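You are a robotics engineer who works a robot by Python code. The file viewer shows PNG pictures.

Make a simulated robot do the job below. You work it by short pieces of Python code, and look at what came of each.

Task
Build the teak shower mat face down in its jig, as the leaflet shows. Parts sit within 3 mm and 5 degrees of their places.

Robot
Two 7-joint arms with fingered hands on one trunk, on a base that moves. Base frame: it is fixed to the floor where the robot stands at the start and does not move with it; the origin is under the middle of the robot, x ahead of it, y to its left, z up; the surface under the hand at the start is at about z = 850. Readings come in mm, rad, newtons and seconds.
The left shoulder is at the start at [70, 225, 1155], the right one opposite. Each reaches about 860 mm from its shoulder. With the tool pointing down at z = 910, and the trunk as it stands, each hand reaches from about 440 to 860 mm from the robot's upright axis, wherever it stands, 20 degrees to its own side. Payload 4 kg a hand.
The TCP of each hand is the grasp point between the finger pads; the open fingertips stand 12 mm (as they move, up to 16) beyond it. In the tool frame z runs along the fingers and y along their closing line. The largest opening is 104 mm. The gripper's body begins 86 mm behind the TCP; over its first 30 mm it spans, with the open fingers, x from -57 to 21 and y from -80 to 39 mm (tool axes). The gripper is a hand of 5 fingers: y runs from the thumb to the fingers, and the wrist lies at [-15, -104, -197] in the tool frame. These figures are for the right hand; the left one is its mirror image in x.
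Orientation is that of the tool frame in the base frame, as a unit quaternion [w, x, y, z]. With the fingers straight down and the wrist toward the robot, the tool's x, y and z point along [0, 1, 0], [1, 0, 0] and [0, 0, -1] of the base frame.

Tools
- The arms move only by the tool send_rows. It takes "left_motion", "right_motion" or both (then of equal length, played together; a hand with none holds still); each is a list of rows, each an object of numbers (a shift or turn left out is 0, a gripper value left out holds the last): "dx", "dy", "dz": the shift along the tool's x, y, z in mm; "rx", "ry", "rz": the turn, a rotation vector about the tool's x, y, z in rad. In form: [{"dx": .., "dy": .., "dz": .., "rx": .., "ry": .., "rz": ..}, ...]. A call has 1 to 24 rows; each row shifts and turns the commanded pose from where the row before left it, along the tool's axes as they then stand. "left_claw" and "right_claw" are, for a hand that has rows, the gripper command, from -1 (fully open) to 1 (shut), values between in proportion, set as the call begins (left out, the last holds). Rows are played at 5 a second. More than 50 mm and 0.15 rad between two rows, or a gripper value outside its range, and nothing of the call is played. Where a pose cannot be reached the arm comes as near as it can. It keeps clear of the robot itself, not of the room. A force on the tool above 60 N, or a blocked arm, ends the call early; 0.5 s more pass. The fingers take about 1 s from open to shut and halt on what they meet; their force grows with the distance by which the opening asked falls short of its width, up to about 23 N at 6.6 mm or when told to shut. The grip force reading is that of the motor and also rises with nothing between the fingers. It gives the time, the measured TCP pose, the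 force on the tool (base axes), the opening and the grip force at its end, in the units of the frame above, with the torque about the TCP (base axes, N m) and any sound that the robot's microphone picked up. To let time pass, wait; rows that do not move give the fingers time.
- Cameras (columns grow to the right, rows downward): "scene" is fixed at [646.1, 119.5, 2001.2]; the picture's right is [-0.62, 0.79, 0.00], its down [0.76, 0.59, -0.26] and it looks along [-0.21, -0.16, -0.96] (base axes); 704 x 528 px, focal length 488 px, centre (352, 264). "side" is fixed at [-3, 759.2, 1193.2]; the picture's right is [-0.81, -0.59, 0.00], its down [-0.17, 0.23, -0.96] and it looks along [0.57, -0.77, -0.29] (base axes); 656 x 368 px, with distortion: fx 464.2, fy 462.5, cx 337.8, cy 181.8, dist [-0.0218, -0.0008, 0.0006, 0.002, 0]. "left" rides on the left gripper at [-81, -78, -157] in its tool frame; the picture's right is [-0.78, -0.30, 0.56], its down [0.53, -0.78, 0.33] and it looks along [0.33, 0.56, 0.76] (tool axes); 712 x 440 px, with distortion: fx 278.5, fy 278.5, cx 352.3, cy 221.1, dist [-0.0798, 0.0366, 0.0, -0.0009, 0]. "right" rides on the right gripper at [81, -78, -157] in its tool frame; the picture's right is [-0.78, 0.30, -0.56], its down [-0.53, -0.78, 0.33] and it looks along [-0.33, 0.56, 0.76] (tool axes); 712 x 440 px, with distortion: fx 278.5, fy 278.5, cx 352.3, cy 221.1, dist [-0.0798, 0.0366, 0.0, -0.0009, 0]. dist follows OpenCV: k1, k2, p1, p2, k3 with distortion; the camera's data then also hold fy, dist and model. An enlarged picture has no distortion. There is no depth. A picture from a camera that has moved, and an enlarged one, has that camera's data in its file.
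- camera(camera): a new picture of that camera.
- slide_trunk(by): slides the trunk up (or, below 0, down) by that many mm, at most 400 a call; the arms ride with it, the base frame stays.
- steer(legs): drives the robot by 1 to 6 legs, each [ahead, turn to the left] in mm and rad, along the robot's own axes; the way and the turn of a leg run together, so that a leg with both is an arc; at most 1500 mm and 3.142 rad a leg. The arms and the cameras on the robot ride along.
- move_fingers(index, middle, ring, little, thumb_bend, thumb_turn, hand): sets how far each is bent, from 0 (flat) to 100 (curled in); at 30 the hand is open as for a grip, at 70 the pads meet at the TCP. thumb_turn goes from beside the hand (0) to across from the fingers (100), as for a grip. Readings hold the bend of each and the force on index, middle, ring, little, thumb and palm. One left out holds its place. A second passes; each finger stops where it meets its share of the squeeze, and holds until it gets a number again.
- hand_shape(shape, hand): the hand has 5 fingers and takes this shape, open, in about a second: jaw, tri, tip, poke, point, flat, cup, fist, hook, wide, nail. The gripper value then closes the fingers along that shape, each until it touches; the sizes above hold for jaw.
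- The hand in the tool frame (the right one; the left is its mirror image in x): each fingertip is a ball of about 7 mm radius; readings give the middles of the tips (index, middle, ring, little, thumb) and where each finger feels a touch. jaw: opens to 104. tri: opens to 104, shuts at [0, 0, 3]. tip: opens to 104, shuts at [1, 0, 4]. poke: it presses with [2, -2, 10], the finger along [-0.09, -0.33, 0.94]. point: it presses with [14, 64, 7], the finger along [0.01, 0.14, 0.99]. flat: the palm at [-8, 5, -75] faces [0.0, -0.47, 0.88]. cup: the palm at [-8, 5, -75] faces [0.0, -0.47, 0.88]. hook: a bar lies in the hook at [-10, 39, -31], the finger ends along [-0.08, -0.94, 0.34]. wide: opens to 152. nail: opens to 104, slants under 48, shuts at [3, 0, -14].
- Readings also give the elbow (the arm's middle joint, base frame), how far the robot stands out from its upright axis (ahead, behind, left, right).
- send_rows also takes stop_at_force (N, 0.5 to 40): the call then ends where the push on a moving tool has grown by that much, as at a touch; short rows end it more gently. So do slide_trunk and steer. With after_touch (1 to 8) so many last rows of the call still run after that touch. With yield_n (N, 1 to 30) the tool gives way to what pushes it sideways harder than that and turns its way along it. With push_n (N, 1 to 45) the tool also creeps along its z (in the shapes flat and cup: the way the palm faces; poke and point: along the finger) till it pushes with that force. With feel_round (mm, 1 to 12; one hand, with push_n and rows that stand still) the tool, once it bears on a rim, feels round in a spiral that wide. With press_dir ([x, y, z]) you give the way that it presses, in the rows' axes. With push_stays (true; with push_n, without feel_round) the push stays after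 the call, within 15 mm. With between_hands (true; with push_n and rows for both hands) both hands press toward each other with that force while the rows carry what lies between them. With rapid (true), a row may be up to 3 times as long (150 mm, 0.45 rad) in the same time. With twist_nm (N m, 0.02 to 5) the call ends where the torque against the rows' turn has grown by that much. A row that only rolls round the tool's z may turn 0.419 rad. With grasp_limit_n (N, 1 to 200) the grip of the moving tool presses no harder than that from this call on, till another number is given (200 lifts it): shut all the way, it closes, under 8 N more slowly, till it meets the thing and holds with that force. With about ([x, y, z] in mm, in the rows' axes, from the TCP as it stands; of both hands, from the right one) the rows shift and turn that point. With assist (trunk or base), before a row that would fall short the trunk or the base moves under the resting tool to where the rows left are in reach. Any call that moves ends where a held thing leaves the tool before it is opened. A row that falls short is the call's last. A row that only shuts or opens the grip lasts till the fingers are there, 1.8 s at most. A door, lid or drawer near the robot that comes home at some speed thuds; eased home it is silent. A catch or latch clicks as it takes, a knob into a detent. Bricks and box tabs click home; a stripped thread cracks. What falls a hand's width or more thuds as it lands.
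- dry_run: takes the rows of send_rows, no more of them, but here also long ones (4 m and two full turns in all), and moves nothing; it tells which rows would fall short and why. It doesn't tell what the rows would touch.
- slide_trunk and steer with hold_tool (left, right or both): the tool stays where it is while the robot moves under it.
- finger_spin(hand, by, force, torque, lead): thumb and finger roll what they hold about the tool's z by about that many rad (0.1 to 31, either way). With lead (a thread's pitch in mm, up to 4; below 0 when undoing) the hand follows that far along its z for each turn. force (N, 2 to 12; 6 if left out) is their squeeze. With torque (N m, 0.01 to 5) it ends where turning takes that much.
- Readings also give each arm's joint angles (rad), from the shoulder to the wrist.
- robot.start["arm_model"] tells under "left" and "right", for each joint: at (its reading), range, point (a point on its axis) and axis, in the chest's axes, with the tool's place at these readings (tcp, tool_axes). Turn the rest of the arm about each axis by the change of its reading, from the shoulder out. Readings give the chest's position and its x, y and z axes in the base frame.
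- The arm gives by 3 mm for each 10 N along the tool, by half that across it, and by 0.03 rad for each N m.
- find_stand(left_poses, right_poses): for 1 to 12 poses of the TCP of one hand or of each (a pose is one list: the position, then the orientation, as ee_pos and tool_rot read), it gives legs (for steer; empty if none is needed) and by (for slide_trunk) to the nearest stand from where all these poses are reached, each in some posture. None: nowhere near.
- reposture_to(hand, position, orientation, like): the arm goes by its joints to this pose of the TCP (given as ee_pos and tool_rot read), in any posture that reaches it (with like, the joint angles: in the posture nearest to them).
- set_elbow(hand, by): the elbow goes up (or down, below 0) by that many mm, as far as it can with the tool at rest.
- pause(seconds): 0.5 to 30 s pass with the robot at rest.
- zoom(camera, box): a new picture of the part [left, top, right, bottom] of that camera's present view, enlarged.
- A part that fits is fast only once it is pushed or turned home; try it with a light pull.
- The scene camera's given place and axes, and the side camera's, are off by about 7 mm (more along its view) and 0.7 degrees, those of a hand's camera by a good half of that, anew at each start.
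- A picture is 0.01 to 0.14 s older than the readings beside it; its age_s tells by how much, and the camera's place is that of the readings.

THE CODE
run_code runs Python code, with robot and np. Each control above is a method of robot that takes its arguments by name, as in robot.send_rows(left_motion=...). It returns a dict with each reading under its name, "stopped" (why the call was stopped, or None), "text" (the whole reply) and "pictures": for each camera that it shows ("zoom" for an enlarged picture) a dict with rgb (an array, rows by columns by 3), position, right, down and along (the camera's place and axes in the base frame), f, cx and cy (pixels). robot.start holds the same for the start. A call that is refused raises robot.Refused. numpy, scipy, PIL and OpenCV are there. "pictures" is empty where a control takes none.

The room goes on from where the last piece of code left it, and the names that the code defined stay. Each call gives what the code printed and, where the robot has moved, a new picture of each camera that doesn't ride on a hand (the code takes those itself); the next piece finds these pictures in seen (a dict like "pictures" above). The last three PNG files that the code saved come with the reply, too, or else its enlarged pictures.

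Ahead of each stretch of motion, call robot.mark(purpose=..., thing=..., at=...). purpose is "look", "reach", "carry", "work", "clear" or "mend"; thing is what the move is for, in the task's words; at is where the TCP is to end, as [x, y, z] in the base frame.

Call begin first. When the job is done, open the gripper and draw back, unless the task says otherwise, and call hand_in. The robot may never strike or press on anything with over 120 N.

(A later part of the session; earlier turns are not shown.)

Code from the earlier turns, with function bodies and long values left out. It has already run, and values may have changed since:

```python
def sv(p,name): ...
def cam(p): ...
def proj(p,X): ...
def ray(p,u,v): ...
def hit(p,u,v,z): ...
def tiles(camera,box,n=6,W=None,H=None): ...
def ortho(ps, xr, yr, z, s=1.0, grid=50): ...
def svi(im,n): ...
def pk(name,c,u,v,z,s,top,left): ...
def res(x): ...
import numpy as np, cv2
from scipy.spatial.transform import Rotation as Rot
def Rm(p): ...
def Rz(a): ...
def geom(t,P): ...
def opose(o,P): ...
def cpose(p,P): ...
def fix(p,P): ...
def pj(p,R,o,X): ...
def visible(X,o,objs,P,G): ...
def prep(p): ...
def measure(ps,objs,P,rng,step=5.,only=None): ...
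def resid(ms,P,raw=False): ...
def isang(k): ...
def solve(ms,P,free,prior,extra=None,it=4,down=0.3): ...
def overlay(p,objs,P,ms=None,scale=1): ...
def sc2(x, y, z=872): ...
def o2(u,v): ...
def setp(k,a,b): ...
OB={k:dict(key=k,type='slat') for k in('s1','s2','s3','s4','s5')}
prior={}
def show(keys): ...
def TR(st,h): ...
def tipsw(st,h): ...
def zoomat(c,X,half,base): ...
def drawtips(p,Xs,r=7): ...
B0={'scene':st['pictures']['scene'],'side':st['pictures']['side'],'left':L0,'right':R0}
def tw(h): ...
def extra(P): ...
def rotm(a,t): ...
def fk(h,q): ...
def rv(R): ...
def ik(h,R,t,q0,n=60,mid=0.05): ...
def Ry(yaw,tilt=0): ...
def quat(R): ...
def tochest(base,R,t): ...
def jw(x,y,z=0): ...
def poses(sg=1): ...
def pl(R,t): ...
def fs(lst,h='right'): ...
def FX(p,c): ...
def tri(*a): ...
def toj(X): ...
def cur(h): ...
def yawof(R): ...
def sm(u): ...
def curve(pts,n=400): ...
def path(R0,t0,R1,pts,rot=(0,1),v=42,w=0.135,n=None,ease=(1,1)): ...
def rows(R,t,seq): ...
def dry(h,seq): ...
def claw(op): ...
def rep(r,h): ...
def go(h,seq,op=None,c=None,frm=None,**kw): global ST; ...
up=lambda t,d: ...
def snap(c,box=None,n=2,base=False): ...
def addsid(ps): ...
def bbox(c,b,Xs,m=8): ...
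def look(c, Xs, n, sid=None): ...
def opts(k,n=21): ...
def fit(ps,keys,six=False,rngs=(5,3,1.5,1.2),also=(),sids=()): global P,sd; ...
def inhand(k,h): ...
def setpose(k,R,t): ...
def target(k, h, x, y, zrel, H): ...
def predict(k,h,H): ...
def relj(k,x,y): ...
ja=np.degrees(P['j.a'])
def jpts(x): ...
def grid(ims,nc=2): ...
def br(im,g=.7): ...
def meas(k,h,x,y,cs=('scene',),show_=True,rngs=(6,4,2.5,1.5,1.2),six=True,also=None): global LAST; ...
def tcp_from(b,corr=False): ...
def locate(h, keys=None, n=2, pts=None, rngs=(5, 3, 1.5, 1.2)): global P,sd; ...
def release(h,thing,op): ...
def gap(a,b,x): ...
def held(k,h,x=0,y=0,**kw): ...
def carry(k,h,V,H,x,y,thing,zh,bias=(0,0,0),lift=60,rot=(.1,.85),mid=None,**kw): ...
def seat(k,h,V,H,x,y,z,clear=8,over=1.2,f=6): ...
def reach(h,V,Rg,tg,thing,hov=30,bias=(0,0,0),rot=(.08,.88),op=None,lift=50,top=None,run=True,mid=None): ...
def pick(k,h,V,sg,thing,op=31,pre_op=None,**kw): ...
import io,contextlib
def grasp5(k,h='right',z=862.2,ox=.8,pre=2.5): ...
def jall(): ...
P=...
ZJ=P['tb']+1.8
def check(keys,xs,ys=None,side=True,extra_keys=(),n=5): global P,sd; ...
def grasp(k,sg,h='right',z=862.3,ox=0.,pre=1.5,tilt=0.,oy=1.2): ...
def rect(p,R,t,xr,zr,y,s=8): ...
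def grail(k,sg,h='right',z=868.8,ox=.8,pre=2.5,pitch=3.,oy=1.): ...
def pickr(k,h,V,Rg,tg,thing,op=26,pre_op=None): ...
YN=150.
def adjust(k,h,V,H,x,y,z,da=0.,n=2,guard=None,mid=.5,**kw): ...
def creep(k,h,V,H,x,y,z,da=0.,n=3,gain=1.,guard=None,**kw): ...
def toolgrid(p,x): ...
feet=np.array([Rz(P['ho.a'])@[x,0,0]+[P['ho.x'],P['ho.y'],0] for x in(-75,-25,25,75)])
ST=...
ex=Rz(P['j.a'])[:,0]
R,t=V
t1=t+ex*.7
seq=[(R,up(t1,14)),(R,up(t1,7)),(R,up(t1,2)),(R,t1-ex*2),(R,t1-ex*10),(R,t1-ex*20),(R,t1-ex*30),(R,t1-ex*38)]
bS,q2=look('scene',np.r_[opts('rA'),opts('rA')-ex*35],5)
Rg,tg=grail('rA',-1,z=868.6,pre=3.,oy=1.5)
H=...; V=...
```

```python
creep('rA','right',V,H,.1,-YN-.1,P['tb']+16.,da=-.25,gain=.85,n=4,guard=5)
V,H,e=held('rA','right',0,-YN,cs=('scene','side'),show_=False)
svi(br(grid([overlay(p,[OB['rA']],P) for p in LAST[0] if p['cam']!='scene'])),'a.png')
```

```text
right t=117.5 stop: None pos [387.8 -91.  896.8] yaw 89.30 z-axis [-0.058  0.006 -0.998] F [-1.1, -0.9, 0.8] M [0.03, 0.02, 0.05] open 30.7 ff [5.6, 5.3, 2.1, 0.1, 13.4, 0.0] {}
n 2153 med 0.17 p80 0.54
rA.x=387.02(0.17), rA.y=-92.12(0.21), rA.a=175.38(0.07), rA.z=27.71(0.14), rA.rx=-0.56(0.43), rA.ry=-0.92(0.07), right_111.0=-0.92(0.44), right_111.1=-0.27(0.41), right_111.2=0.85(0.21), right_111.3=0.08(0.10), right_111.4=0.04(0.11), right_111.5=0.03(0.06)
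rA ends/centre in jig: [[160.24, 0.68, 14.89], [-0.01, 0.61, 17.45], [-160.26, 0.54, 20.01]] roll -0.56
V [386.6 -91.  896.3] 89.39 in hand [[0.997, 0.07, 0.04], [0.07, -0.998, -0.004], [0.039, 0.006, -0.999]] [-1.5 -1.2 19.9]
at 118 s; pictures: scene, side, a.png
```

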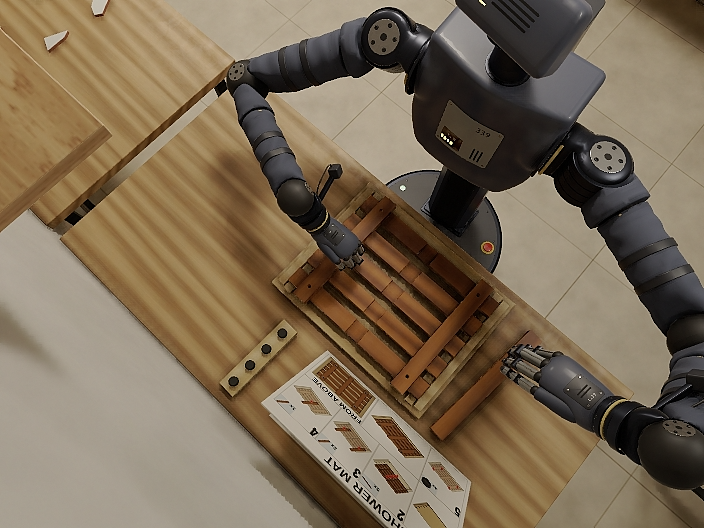

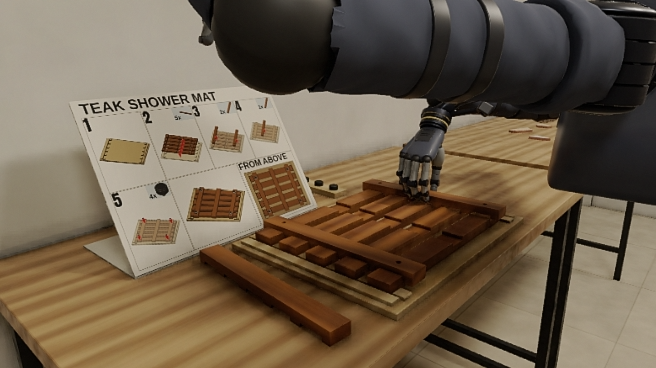

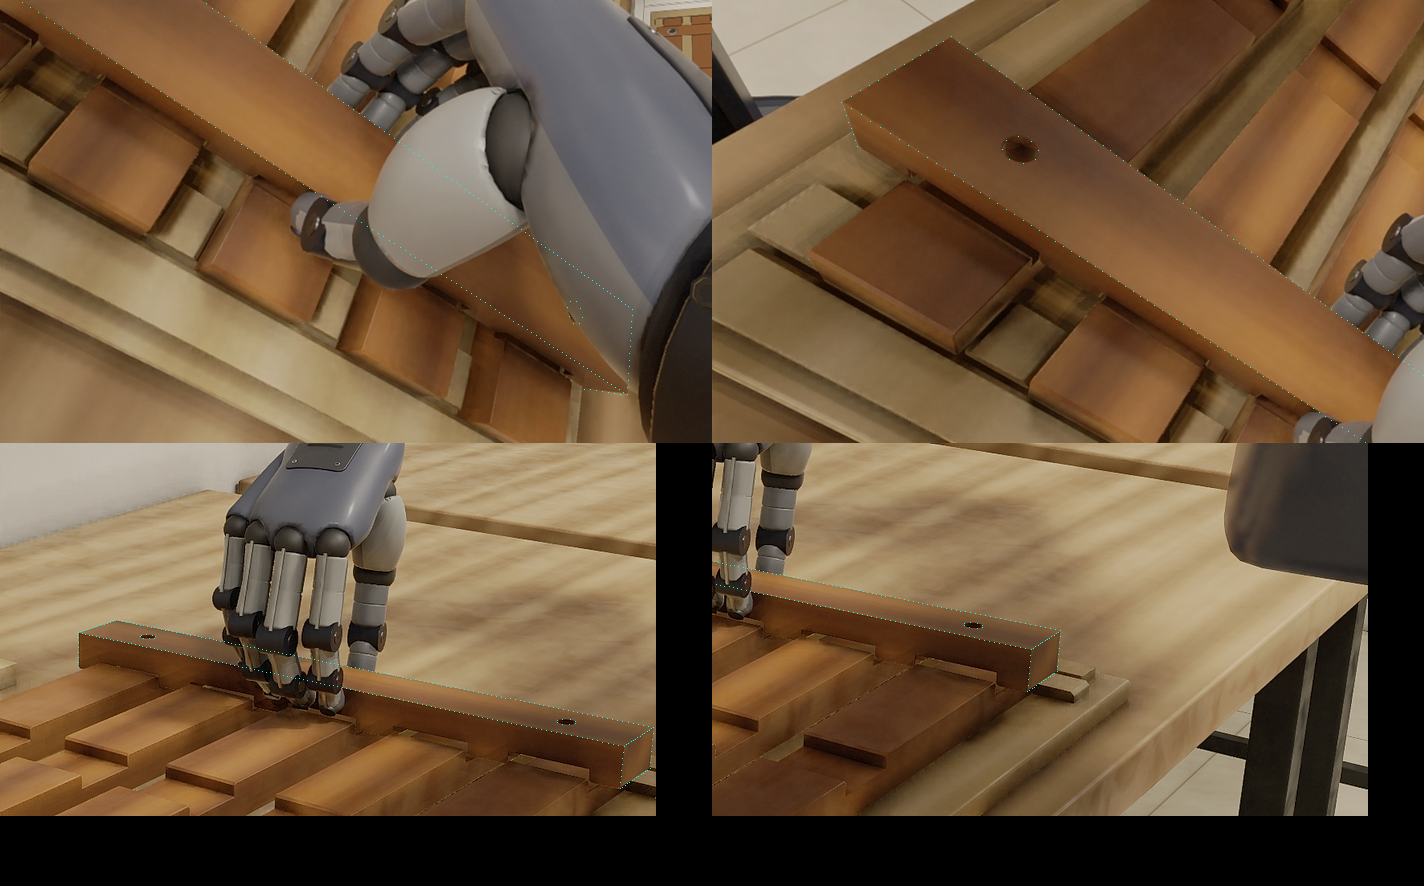

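```python
prior['s5.rx']=(0,.003)
ps,es=check(['s1','s2','s3','s4','s5','rB','rA'],[i*P['pt'] for i in(2,1,0,-1,-2)]+[0,0],[0]*5+[YN,-YN])
b=LAST[1]['right']
p1=zoomat('right',jw(-140,-168,880),60,b); p2=zoomat('side',jw(-130,-132,880),54,B0['side']); p3=zoomat('scene',jw(-130,-150,880),58,B0['scene']); p4=zoomat('side',jw(110,-132,880),54,B0['side'])
svi(br(grid([p['rgb'] for p in(p1,p2,p3,p4)]),.6),'a.png')
```

```text
n 4650 0.12 0.36
s1 ends/centre in jig: [[0.24, 199.74, 1.77], [0.23, -0.46, 1.75], [0.22, -200.65, 1.72]] roll 0.17
s2 ends/centre in jig: [[0.32, 200.3, 1.62], [0.24, 0.11, 1.79], [0.17, -200.09, 1.95]] roll 0.18
s3 ends/centre in jig: [[0.21, -199.34, 1.83], [0.24, 0.86, 1.83], [0.28, 201.05, 1.82]] roll -0.17
s4 ends/centre in jig: [[0.19, -199.71, 1.78], [0.2, 0.49, 1.88], [0.21, 200.68, 1.98]] roll -0.11
s5 ends/centre in jig: [[-1.17, -198.73, 2.23], [-0.4, 1.47, 2.21], [0.37, 201.66, 2.19]] roll -0.09
rB ends/centre in jig: [[-160.27, 0.76, 8.34], [-0.0, 0.01, 8.29], [160.27, -0.75, 8.24]] roll 0.06
rA ends/centre in jig: [[160.27, 0.58, 14.74], [0.02, 0.42, 17.3], [-160.24, 0.27, 19.87]] roll -0.55
at 118 s; pictures: a.png
```

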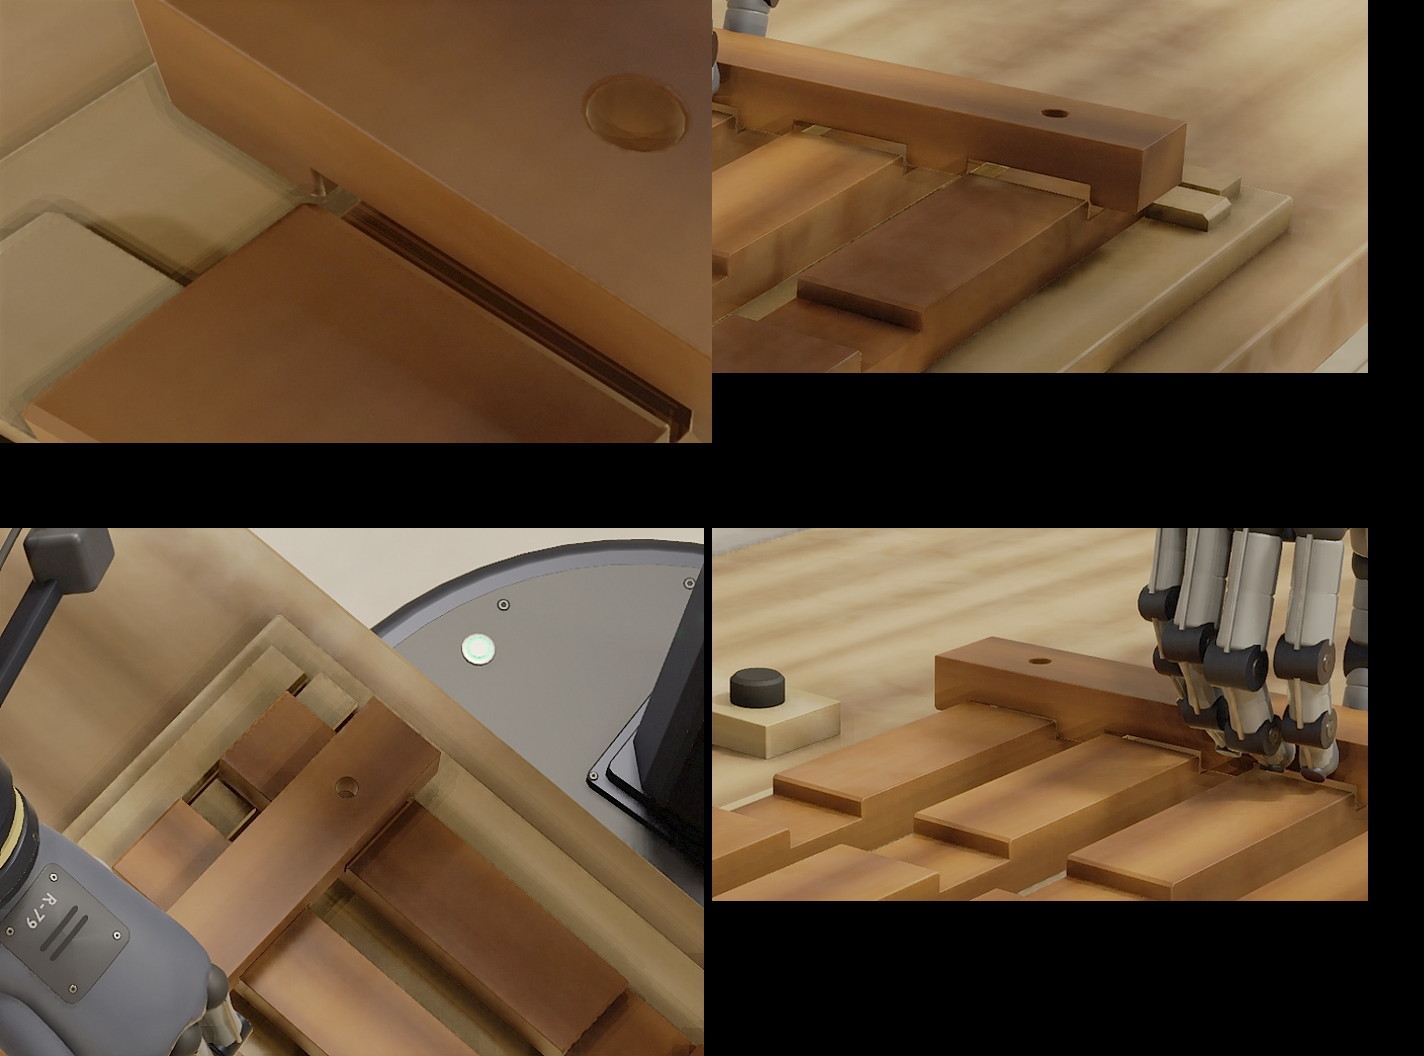

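```python
creep('rA','right',V,H,-.5,-YN+.6,P['tb']+14.6,da=-.4,gain=.85,n=3,guard=6)
V,H,e=held('rA','right',0,-YN,cs=('scene','side'),show_=False)
svi(br(grid([overlay(p,[OB['rA']],P) for p in LAST[0] if p['cam']!='scene'])),'a.png')
```

```text
right t=118.6 stop: None pos [388.1 -91.  894.2] yaw 88.97 z-axis [-0.044  0.    -0.999] F [-0.4, 0.1, -0.3] M [0.01, 0.01, -0.01] open 30.5 ff [4.3, 4.9, 2.1, 0.0, 12.0, 0.1] {}
n 2170 med 0.17 p80 0.50
rA.x=387.12(0.17), rA.y=-91.65(0.21), rA.a=175.58(0.07), rA.z=25.63(0.14), rA.rx=-0.31(0.43), rA.ry=0.28(0.07), right_116.0=-2.07(0.42), right_116.1=0.30(0.33), right_116.2=0.51(0.19), right_116.3=0.04(0.08), right_116.4=-0.05(0.10), right_116.5=-0.06(0.06)
rA ends/centre in jig: [[160.32, 1.73, 16.15], [0.05, 1.1, 15.36], [-160.21, 0.47, 14.58]] roll -0.31
V [386.1 -90.3 894.4] 89.02 in hand [[0.997, 0.06, 0.046], [0.06, -0.998, -0.007], [0.046, 0.01, -0.999]] [-1.9 -1.3 20.1]
at 119 s; pictures: scene, side, a.png
```

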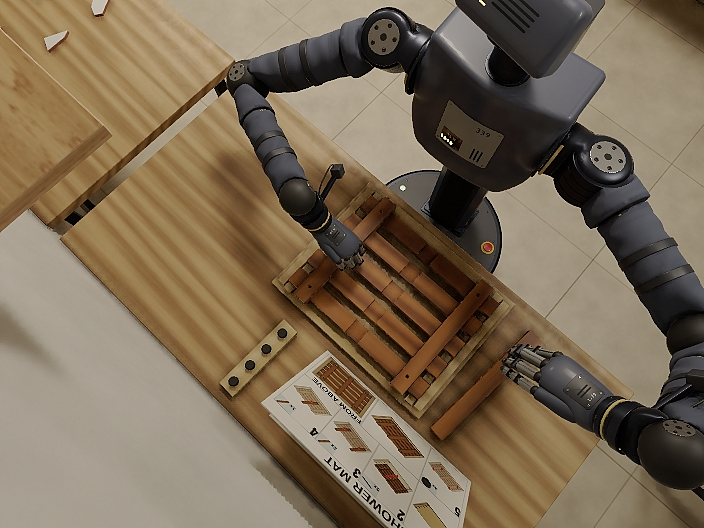

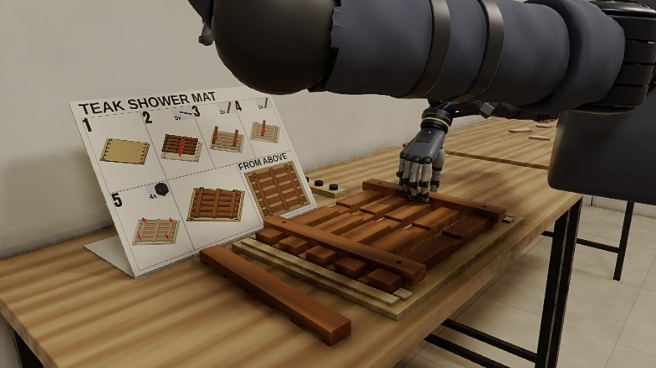

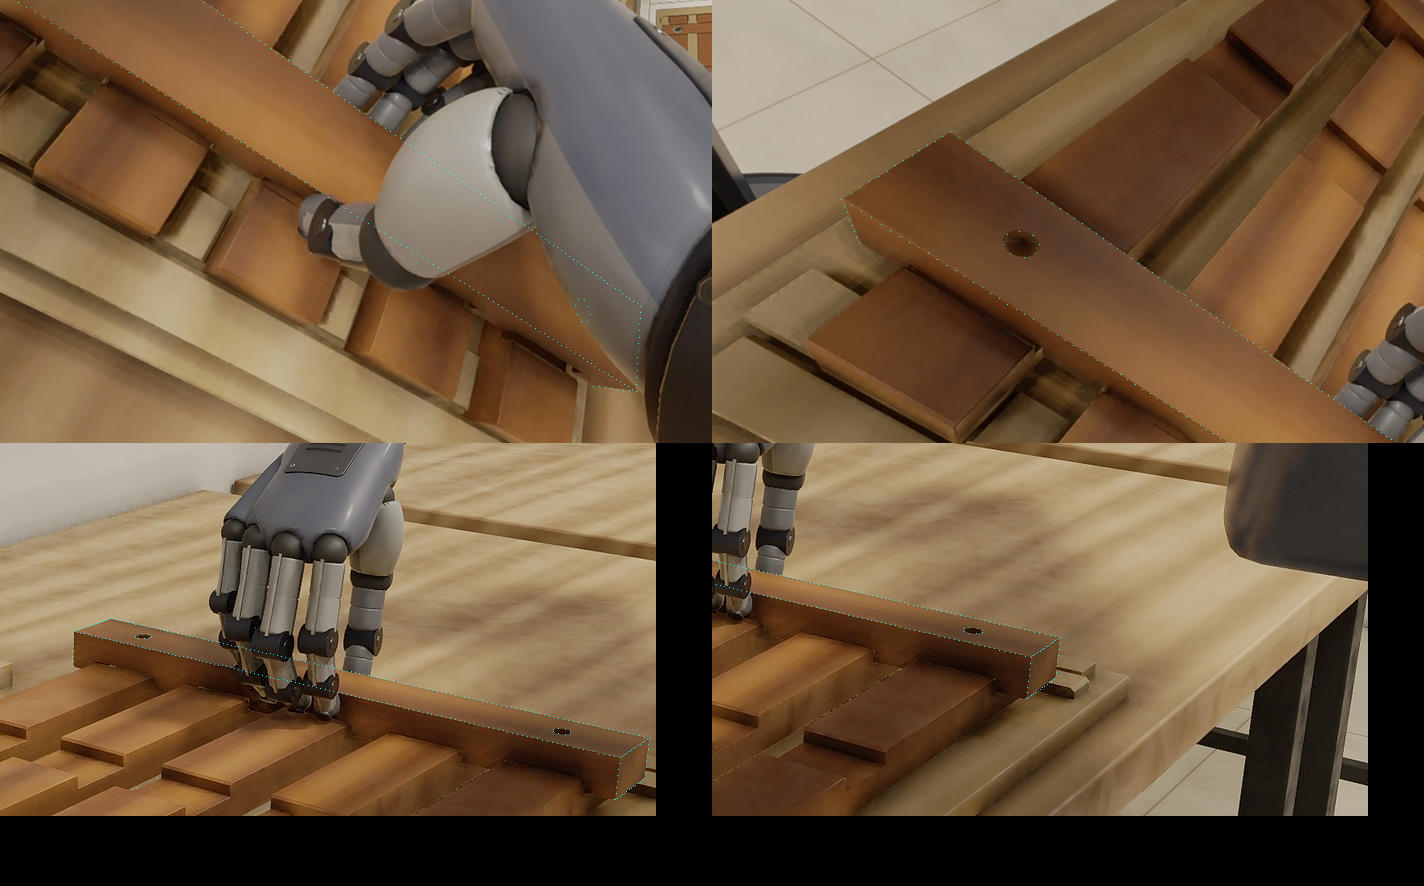

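```python
creep('rA','right',V,H,0.,-YN+.1,P['tb']+14.2,da=-.35,gain=1.,n=3,guard=6)
V,H,e=held('rA','right',0,-YN,cs=('scene','side'),show_=False)
svi(br(grid([overlay(p,[OB['rA']],P) for p in LAST[0] if p['cam']=='side'])),'a.png')
```

```text
right t=119.6 stop: None pos [388.2 -91.1 893.8] yaw 88.52 z-axis [-0.05  -0.003 -0.999] F [-0.7, -0.2, 1.4] M [0.1, -0.03, 0.08] open 30.5 ff [5.7, 6.0, 2.4, 0.1, 14.0, 0.1] {}
n 2115 med 0.16 p80 0.52
rA.x=387.21(0.17), rA.y=-91.54(0.20), rA.a=175.63(0.07), rA.z=25.45(0.14), rA.rx=-0.53(0.43), rA.ry=0.00(0.07), right_119.0=-1.76(0.44), right_119.1=0.07(0.41), right_119.2=0.85(0.22), right_119.3=0.07(0.11), right_119.4=-0.04(0.11), right_119.5=0.03(0.06)
rA ends/centre in jig: [[160.41, 1.96, 15.18], [0.14, 1.21, 15.18], [-160.13, 0.45, 15.18]] roll -0.53
V [386.2 -90.3 893.8] 88.74 in hand [[0.997, 0.054, 0.049], [0.054, -0.998, -0.014], [0.048, 0.017, -0.999]] [-2.  -1.1 19.7]
at 120 s; pictures: scene, side, a.png
```

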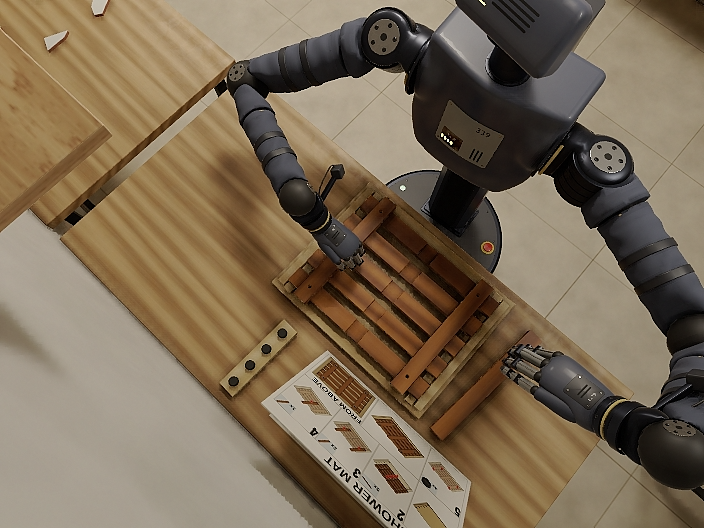

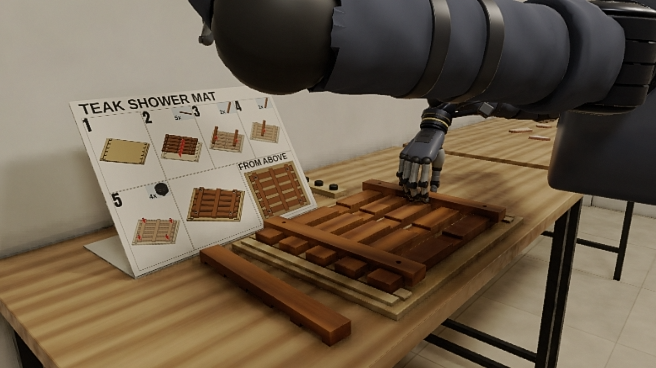

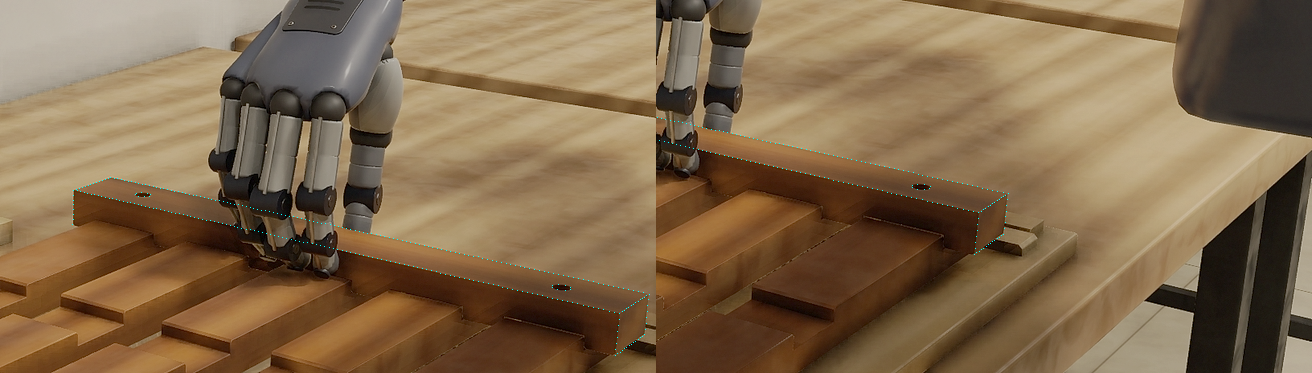

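```python
V2=(Rz(np.radians(-.3))@V[0],V[1]+[0,-.4,1.6])
go('right',[(V[0],V[1]+[0,0,1.3]),V2],frm=V)
V,H,e=held('rA','right',0,-YN,cs=('scene','side'),show_=False)
svi(br(grid([overlay(p,[OB['rA']],P) for p in LAST[0] if p['cam']=='side'])),'a.png')
```

```text
right t=120.2 stop: None pos [388.  -93.3 894.1] yaw 88.18 z-axis [-0.048 -0.011 -0.999] F [-0.6, -1.2, -1.1] M [-0.02, 0.03, 0.06] open 30.4 ff [5.6, 5.9, 2.3, 0.0, 14.7, 0.0] {}
n 2138 med 0.16 p80 0.54
rA.x=387.35(0.17), rA.y=-93.87(0.21), rA.a=174.71(0.07), rA.z=25.74(0.14), rA.rx=0.44(0.43), rA.ry=0.18(0.07), right_122.0=-0.88(0.41), right_122.1=0.15(0.41), right_122.2=0.86(0.21), right_122.3=0.05(0.10), right_122.4=0.05(0.10), right_122.5=-0.13(0.06)
rA ends/centre in jig: [[160.72, -2.9, 15.98], [0.46, -1.1, 15.48], [-159.8, 0.7, 14.98]] roll 0.44
V [386.1 -92.5 894.2] 88.23 in hand [[0.997, 0.061, 0.047], [0.061, -0.998, -0.003], [0.047, 0.006, -0.999]] [-2.2 -1.2 19.9]
at 120 s; pictures: scene, side, a.png
```

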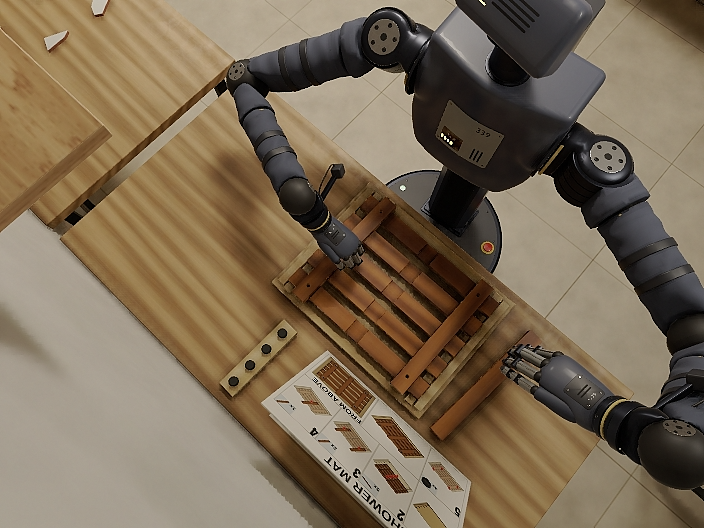

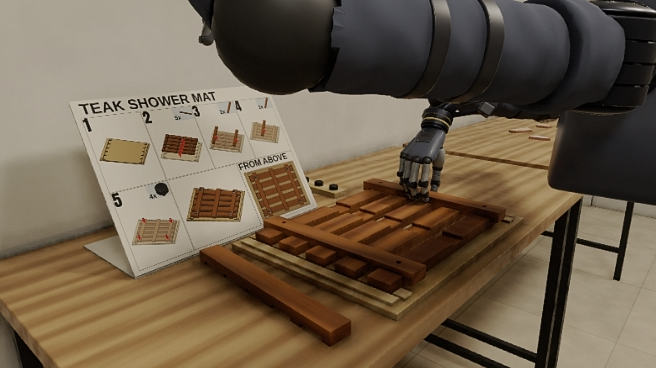

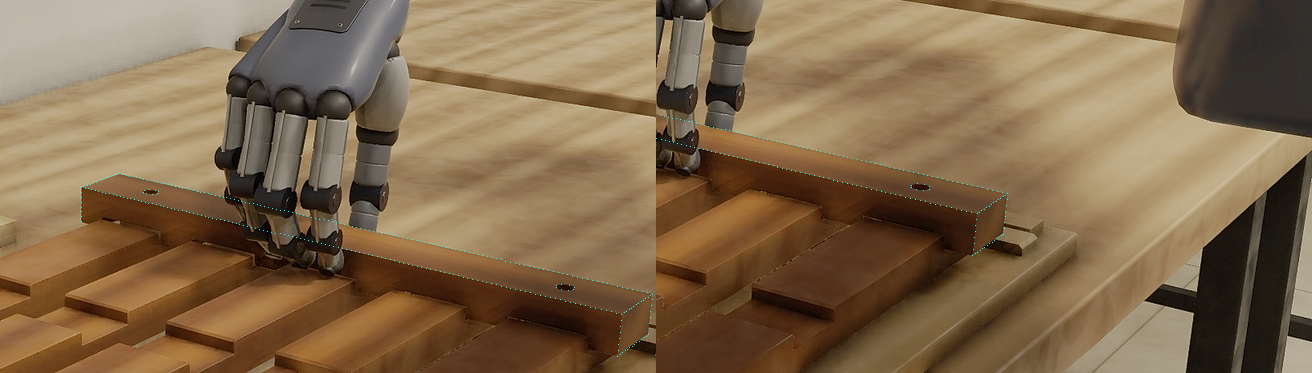

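```python
ey=Rz(P['j.a'])[:,1]
R2=Rz(np.radians(.25))@V[0]; t2=V[1]+ey*1.3-ex*.4
go('right',[(Rz(np.radians(.15))@V[0],V[1]+ey*.7-ex*.2),(R2,t2),(R2,up(t2,-.6))],frm=V)
P['rA.y']+=1.2; P['rA.a']+=np.radians(.3)
V,H,e=held('rA','right',0,-YN,cs=('scene','side'),show_=False)
svi(br(grid([overlay(p,[OB['rA']],P) for p in LAST[0] if p['cam']=='side'])),'a.png')
```

```text
right t=121.0 stop: None pos [388.7 -93.  893.5] yaw 88.18 z-axis [-0.05  -0.011 -0.999] F [0.3, -2.7, -0.3] M [0.0, 0.0, 0.08] open 30.3 ff [5.0, 5.7, 2.3, 0.0, 15.6, 0.0] {}
n 2158 med 0.17 p80 0.52
rA.x=387.65(0.17), rA.y=-92.99(0.21), rA.a=175.04(0.07), rA.z=26.14(0.14), rA.rx=0.51(0.43), rA.ry=0.30(0.07), right_125.0=-2.28(0.41), right_125.1=-0.42(0.41), right_125.2=1.49(0.21), right_125.3=0.07(0.10), right_125.4=0.04(0.10), right_125.5=0.05(0.06)
rA ends/centre in jig: [[160.96, -1.09, 16.72], [0.69, -0.2, 15.87], [-159.58, 0.69, 15.03]] roll 0.51
V [386.4 -91.4 894.8] 88.22 in hand [[0.997, 0.055, 0.053], [0.056, -0.998, -0.003], [0.053, 0.006, -0.999]] [-2.3 -1.3 20. ]
at 121 s; pictures: scene, side, a.png
```

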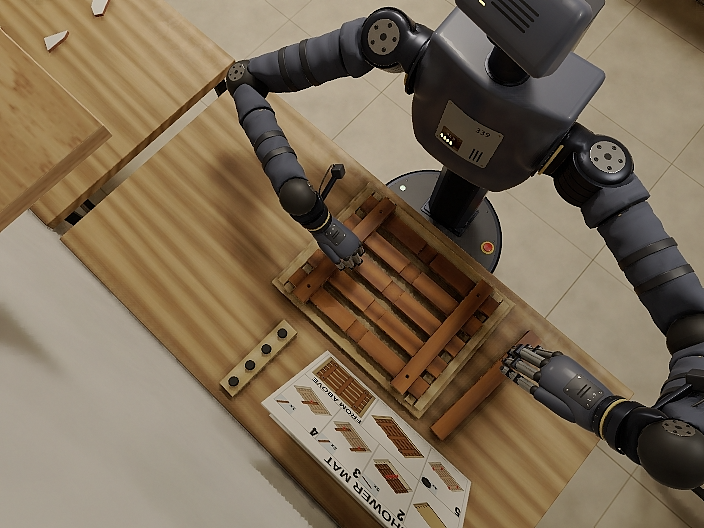

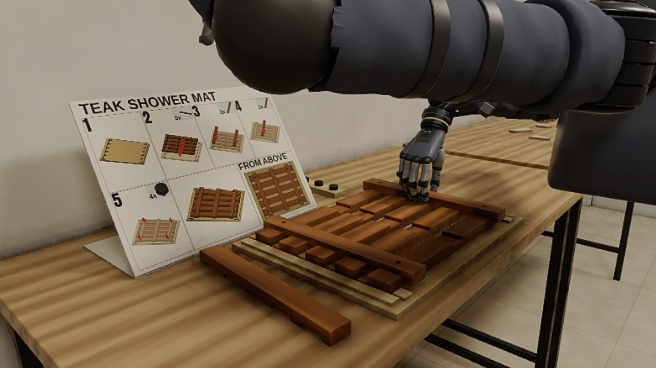

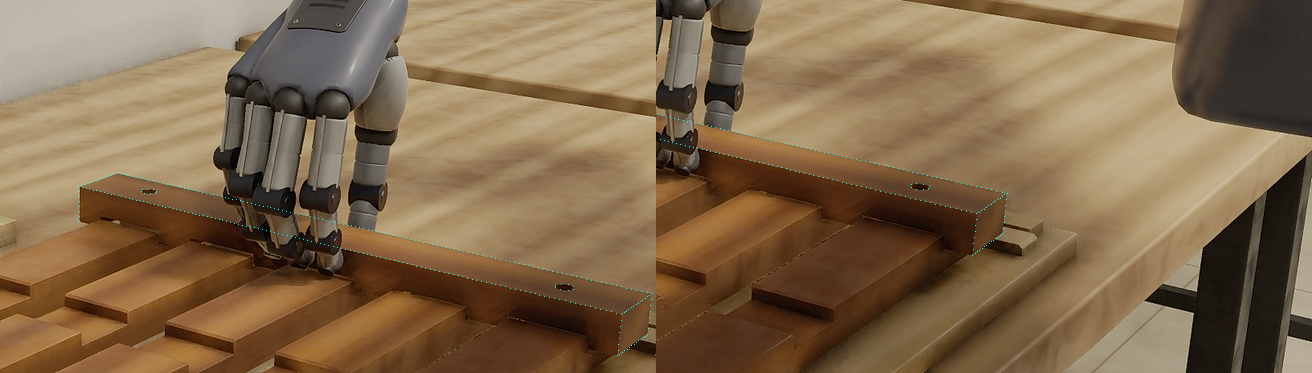

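```python
V2=(V[0],V[1]-ex*.7+[0,0,-2.3])
go('right',[(V[0],V[1]-ex*.6+[0,0,-.8]),V2],frm=V,stop_at_force=9)
V,H,e=held('rA','right',0,-YN,cs=('scene','side'),show_=False)
if max(e[0][2],e[2][2])<15.3:
    go('right',[cur('right')],op=42)
    Pb=dict(P); out=[]
    for z1,z2 in((8.3,8.3),(14,14),(8.3,14),(14,8.3)):
        P=dict(Pb); setpose('rA',Rz(P['j.a']-.004)@rotm([0,1,0],(z1-z2)/320),jw(.1,-YN,P['z0']+P['tb']+(z1+z2)/2))
        if not out: ps=look('scene',opts('rA'),5)[1]+look('side',opts('rA'),5)[1]
        with contextlib.redirect_stdout(io.StringIO()): ms=fit(ps,['rA'],six=True,rngs=(3,2,1.5,1.2))
        r=resid(ms,P,True); out.append((np.sum(np.exp(-.5*(r/.3)**2)),dict(P))); print(round(out[-1][0]),end=' '); relj('rA',0,-YN)
    P=max(out,key=lambda a:a[0])[1]
    svi(br(grid([overlay(p,[OB['rA']],P) for p in ps if p['cam']=='side'])),'a.png')
```

```text
right t=121.9 stop: None pos [388.6 -91.2 893.8] yaw 88.18 z-axis [-0.048 -0.009 -0.999] F [0.9, -2.3, 2.0] M [0.03, -0.03, 0.09] open 30.8 ff [4.8, 7.8, 2.0, 0.1, 15.3, 0.0] {}
n 2117 med 0.19 p80 0.50
rA.x=386.75(0.17), rA.y=-92.30(0.20), rA.a=175.31(0.07), rA.z=24.97(0.14), rA.rx=0.09(0.43), rA.ry=0.25(0.07), right_128.0=-0.59(0.44), right_128.1=-0.16(0.41), right_128.2=0.96(0.22), right_128.3=0.10(0.11), right_128.4=0.01(0.11), right_128.5=-0.08(0.06)
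rA ends/centre in jig: [[160.0, 0.27, 15.41], [-0.27, 0.41, 14.71], [-160.54, 0.56, 14.01]] roll 0.09
V [385.4 -90.5 893.5] 88.22 in hand [[0.997, 0.05, 0.051], [0.051, -0.999, -0.008], [0.05, 0.01, -0.999]] [-2.4 -1.6 19.9]
at 122 s; pictures: scene, side, 780_zoom.png, 782_zoom.png, 783_zoom.png
```

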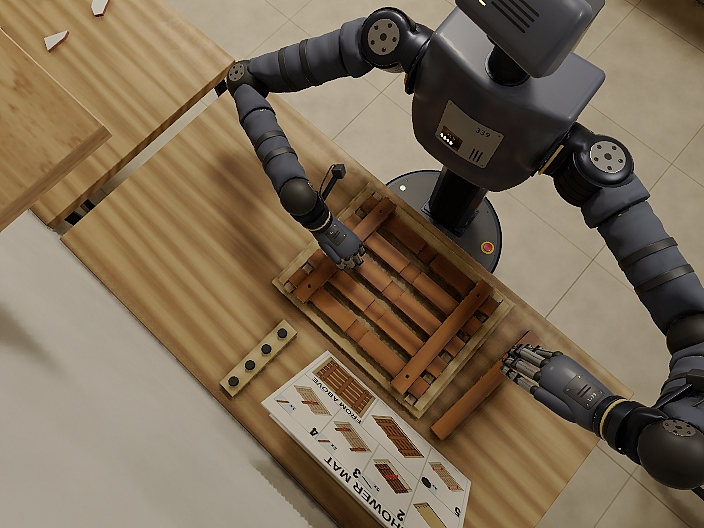

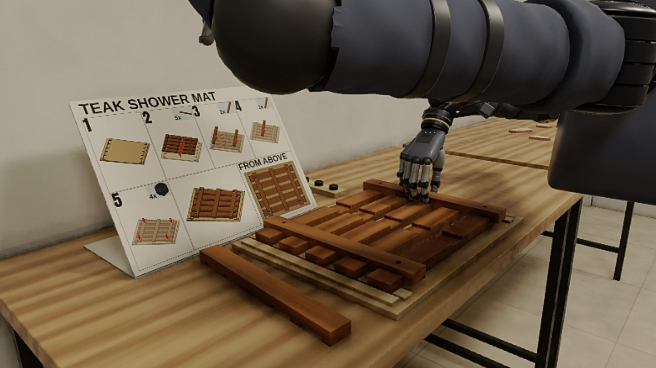

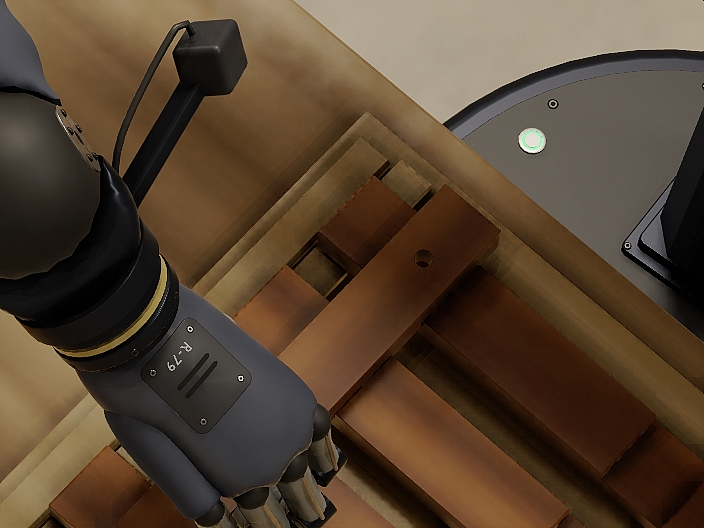

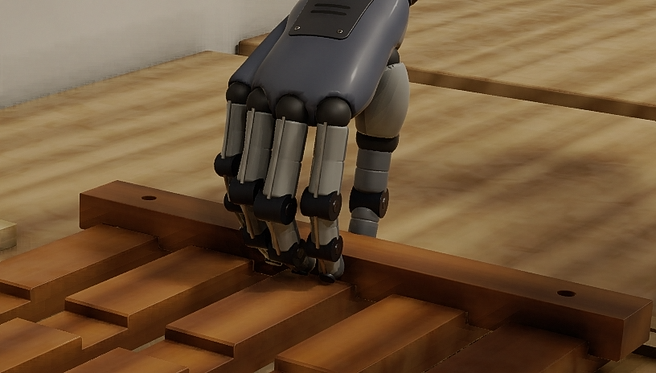

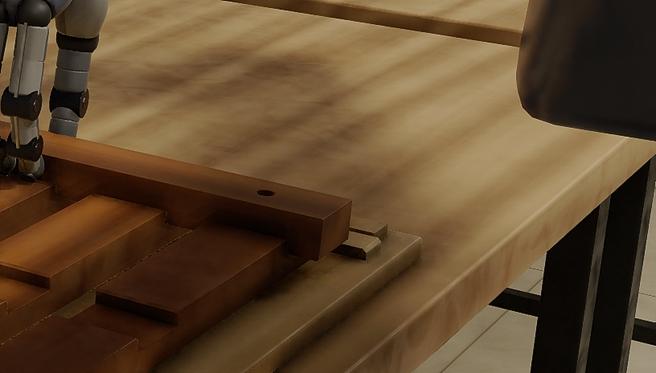

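```python
def multi(k,y,cs=('scene','side')):
    global P
    Pb=dict(P); out=[]; ps=sum([look(c,opts(k),5)[1] for c in cs],[])
    for z1,z2 in((8.3,8.3),(14,14),(8.3,14),(14,8.3)):
        P=dict(Pb); setpose(k,Rz(P['j.a']-.004)@rotm([0,1,0],(z1-z2)/320),jw(.1,y,P['z0']+P['tb']+(z1+z2)/2))
        with contextlib.redirect_stdout(io.StringIO()): ms=fit(ps,[k],six=True,rngs=(3,2,1.5,1.2))
        r=resid(ms,P,True); out.append((np.sum(np.exp(-.5*(r/.3)**2)),dict(P))); print(round(out[-1][0]),end=' '); relj(k,0,y)
    P=max(out,key=lambda a:a[0])[1]
    svi(br(grid([overlay(p,[OB[k]],P) for p in ps if p['cam']==cs[-1]])),'a.png'); return relj(k,0,y)
go('right',[cur('right')],op=42)
e=multi('rA',-YN)
```

```text
right t=123.5 stop: None pos [387.3 -90.9 893.6] yaw 88.07 z-axis [-0.05  -0.009 -0.999] F [0.3, -0.8, 1.1] M [0.03, 0.01, -0.01] open 41.1 ff [0.0, 0.4, 0.0, 0.0, 0.0, 0.1] {}
114 rA ends/centre in jig: [[-160.32, -0.62, 8.07], [-0.05, -0.63, 8.26], [160.22, -0.65, 8.45]] roll 1.06
197 rA ends/centre in jig: [[-160.43, 0.21, 14.06], [-0.18, -0.44, 11.01], [160.06, -1.09, 7.97]] roll -0.06
196 rA ends/centre in jig: [[-160.42, 0.21, 14.06], [-0.18, -0.43, 11.01], [160.06, -1.08, 7.97]] roll -0.06
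196 rA ends/centre in jig: [[-160.43, 0.21, 14.06], [-0.19, -0.44, 11.01], [160.06, -1.08, 7.96]] roll -0.05
rA ends/centre in jig: [[-160.43, 0.21, 14.06], [-0.18, -0.44, 11.01], [160.06, -1.09, 7.97]] roll -0.06
at 123 s; pictures: scene, side, a.png
```

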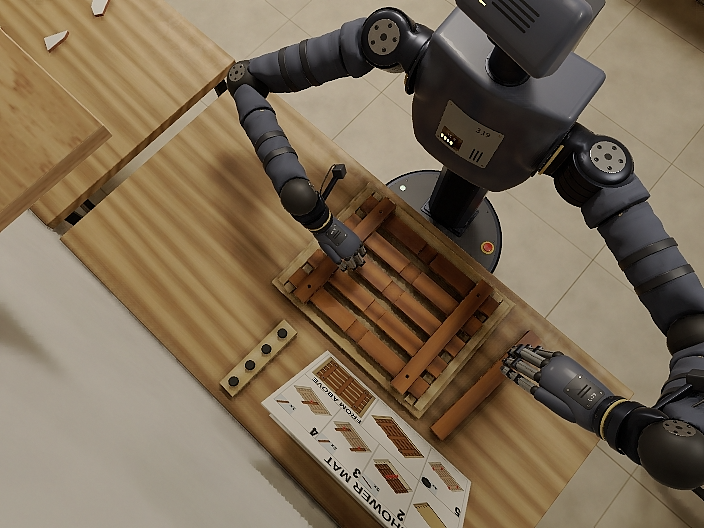

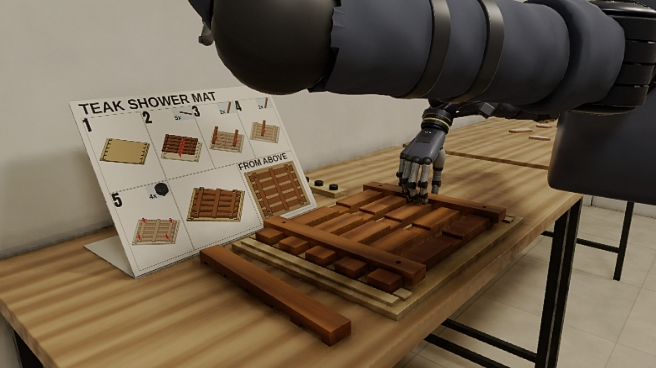

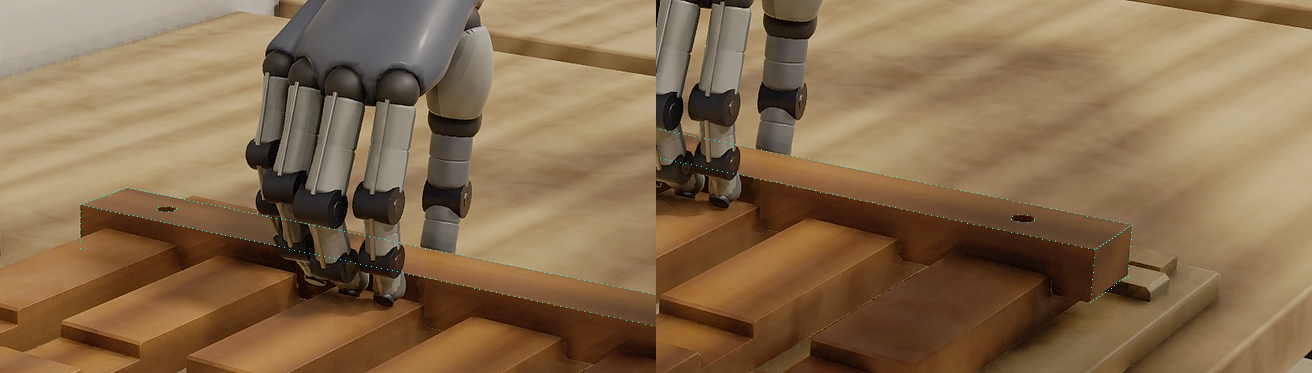

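```python
ZT=P['z0']+P['tb']+8.28+P['rH']; print(ZT)
Rp=Ry(ja+92.5)@rotm([0,1,0],np.radians(1.5)); tp=jw(-95,-YN,0)-Rp@np.array([0,29,0.]); tp[2]=ZT+13
V0=(V[0],V[1])
seq=path(*V0,Rp,[up(V0[1],24),up(tp,19)+[35,0,0],up(tp,17),up(tp,9)],v=35)
d=robot.dry_run(right_motion=rows(*V0,seq+[(Rp,up(tp,-4))]))['text']; print(len(seq),d[:200])
if d.startswith('every'):
    robot.mark(purpose='work',thing='second rail with holes',at=[float(v) for v in tp])
    go('right',seq,frm=V0)
    tips=tipsw(ST,'right'); print([toj(t).round(1) for t in tips])
    if abs(toj(tips[0])[1]+YN)<9:
        go('right',[(Rp,up(tp,5)),(Rp,up(tp,2)),(Rp,up(tp,-1)),(Rp,up(tp,-3.5))],frm=seq[-1],stop_at_force=18); Vp=(Rp,up(tp,-3.5))
        e=multi('rA',-YN)
```

```text
887.9778846408342
6 every row is in reach
right fingertips at the last pose, as now bent (base frame): [[288.0, -89.0, 892.0], [305.0, -89.0, 892.0], [320.0, -90.0, 895.0], [336.0, -92.0, 906.0], [292.0, -146.0, 893.0]]
right t=125.0 stop: None pos [ 290.1 -115.5  907.7] yaw 87.82 z-axis [-0.03   0.001 -1.   ] F [0.5, -0.2, -0.8] M [0.0, -0.01, -0.01] open 41.4 ff [0.0, 0.1, 0.0, 0.0, 0.1, 0.1] {}
[array([-102.3, -152.6,  903.8]), array([ -85. , -152.3,  902.5]), array([ -69. , -150.3,  906.3]), array([ -52.5, -146.9,  919. ]), array([ -94.3, -209.5,  904.3])]
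right t=126.3 stop: None pos [ 293.6 -112.2  901.9] yaw 87.93 z-axis [-0.028  0.012 -1.   ] F [0.7, 0.1, 14.1] M [0.35, 0.03, -0.02] open 41.2 ff [8.8, 4.4, 0.1, 0.0, 0.1, 0.1] {}
228 rA ends/centre in jig: [[-160.53, -0.06, 8.07], [-0.26, -0.53, 8.12], [160.01, -1.0, 8.17]] roll 0.03
152 rA ends/centre in jig: [[-160.38, 1.86, 13.01], [-0.11, 1.39, 12.78], [160.16, 0.91, 12.54]] roll 2.74
158 rA ends/centre in jig: [[-160.42, -1.72, 9.58], [-0.15, -2.04, 9.91], [160.12, -2.35, 10.24]] roll -5.12
158 rA ends/centre in jig: [[-160.47, -1.72, 9.64], [-0.2, -2.04, 9.9], [160.07, -2.37, 10.16]] roll -5.10
rA ends/centre in jig: [[-160.53, -0.06, 8.07], [-0.26, -0.53, 8.12], [160.01, -1.0, 8.17]] roll 0.03
at 126 s; pictures: scene, side, a.png
```

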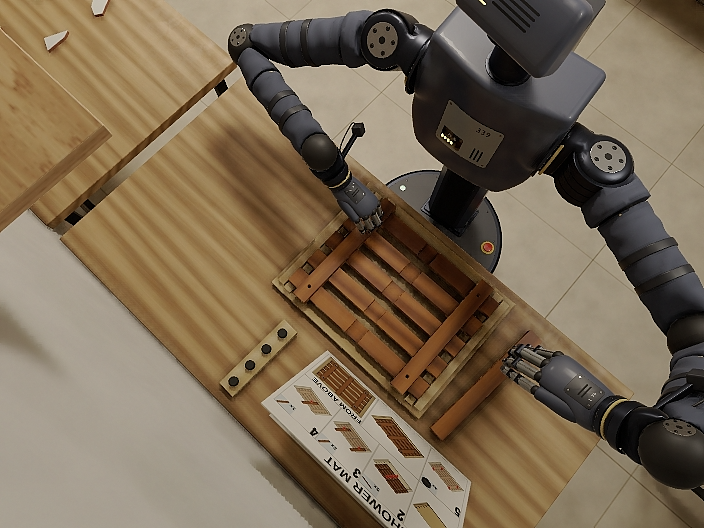

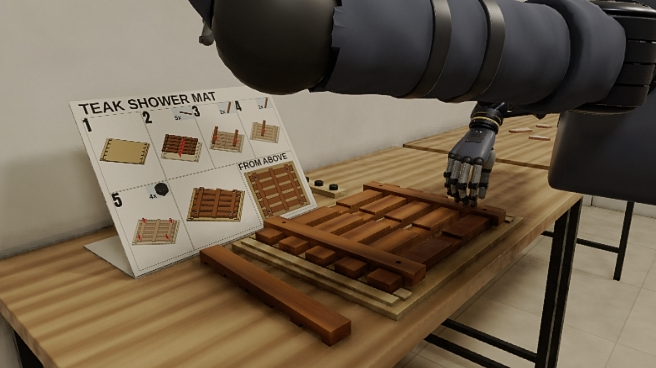

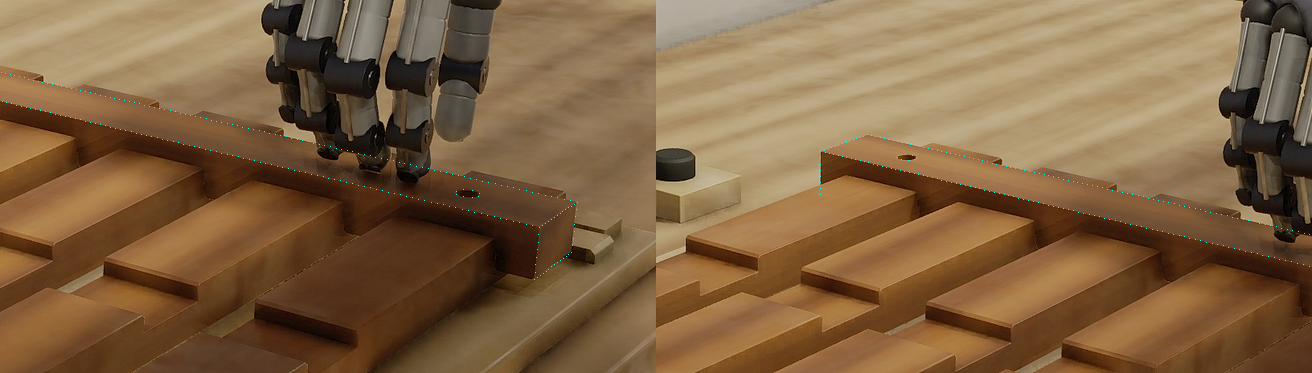

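```python
bS,q2=look('scene',opts('rC'),5); bs2,q3=look('side',opts('rC'),5); ms=fit(q2+q3,['rC'],rngs=(4,2,1.3))
Rho,tho=opose(OB['ho'],P)
pf=zoomat('side',up(feet[0]*.5+feet[1]*.5,868),54,B0['side']); pf2=zoomat('scene',up(feet.mean(0),868),58,B0['scene'])
# vertical plane through the nearest foot, square to the side camera's view
o=cpose(pf,P)[1]; dv=(feet[0]-o)*[1,1,0]; dv/=np.linalg.norm(dv); Rv=np.stack([np.cross(dv,[0,0,1.]),dv,[0,0,1.]],1)
a=rect(pf,Rv,up(feet[0],P['z0']),(-30,30),(0,35),0,16)
svi(a,'a.png'); svi(br(ortho([fix(pf2,P)],(600,815),(-140,-50),873.5,6,grid=10),.6).transpose(1,0,2)[::-1].copy(),'b.png')
```

```text
n 269 med 0.20 p80 0.29
rC.x=435.85(0.23), rC.y=348.13(0.11), rC.a=-10.21(0.07)
at 126 s; pictures: a.png, b.png
```

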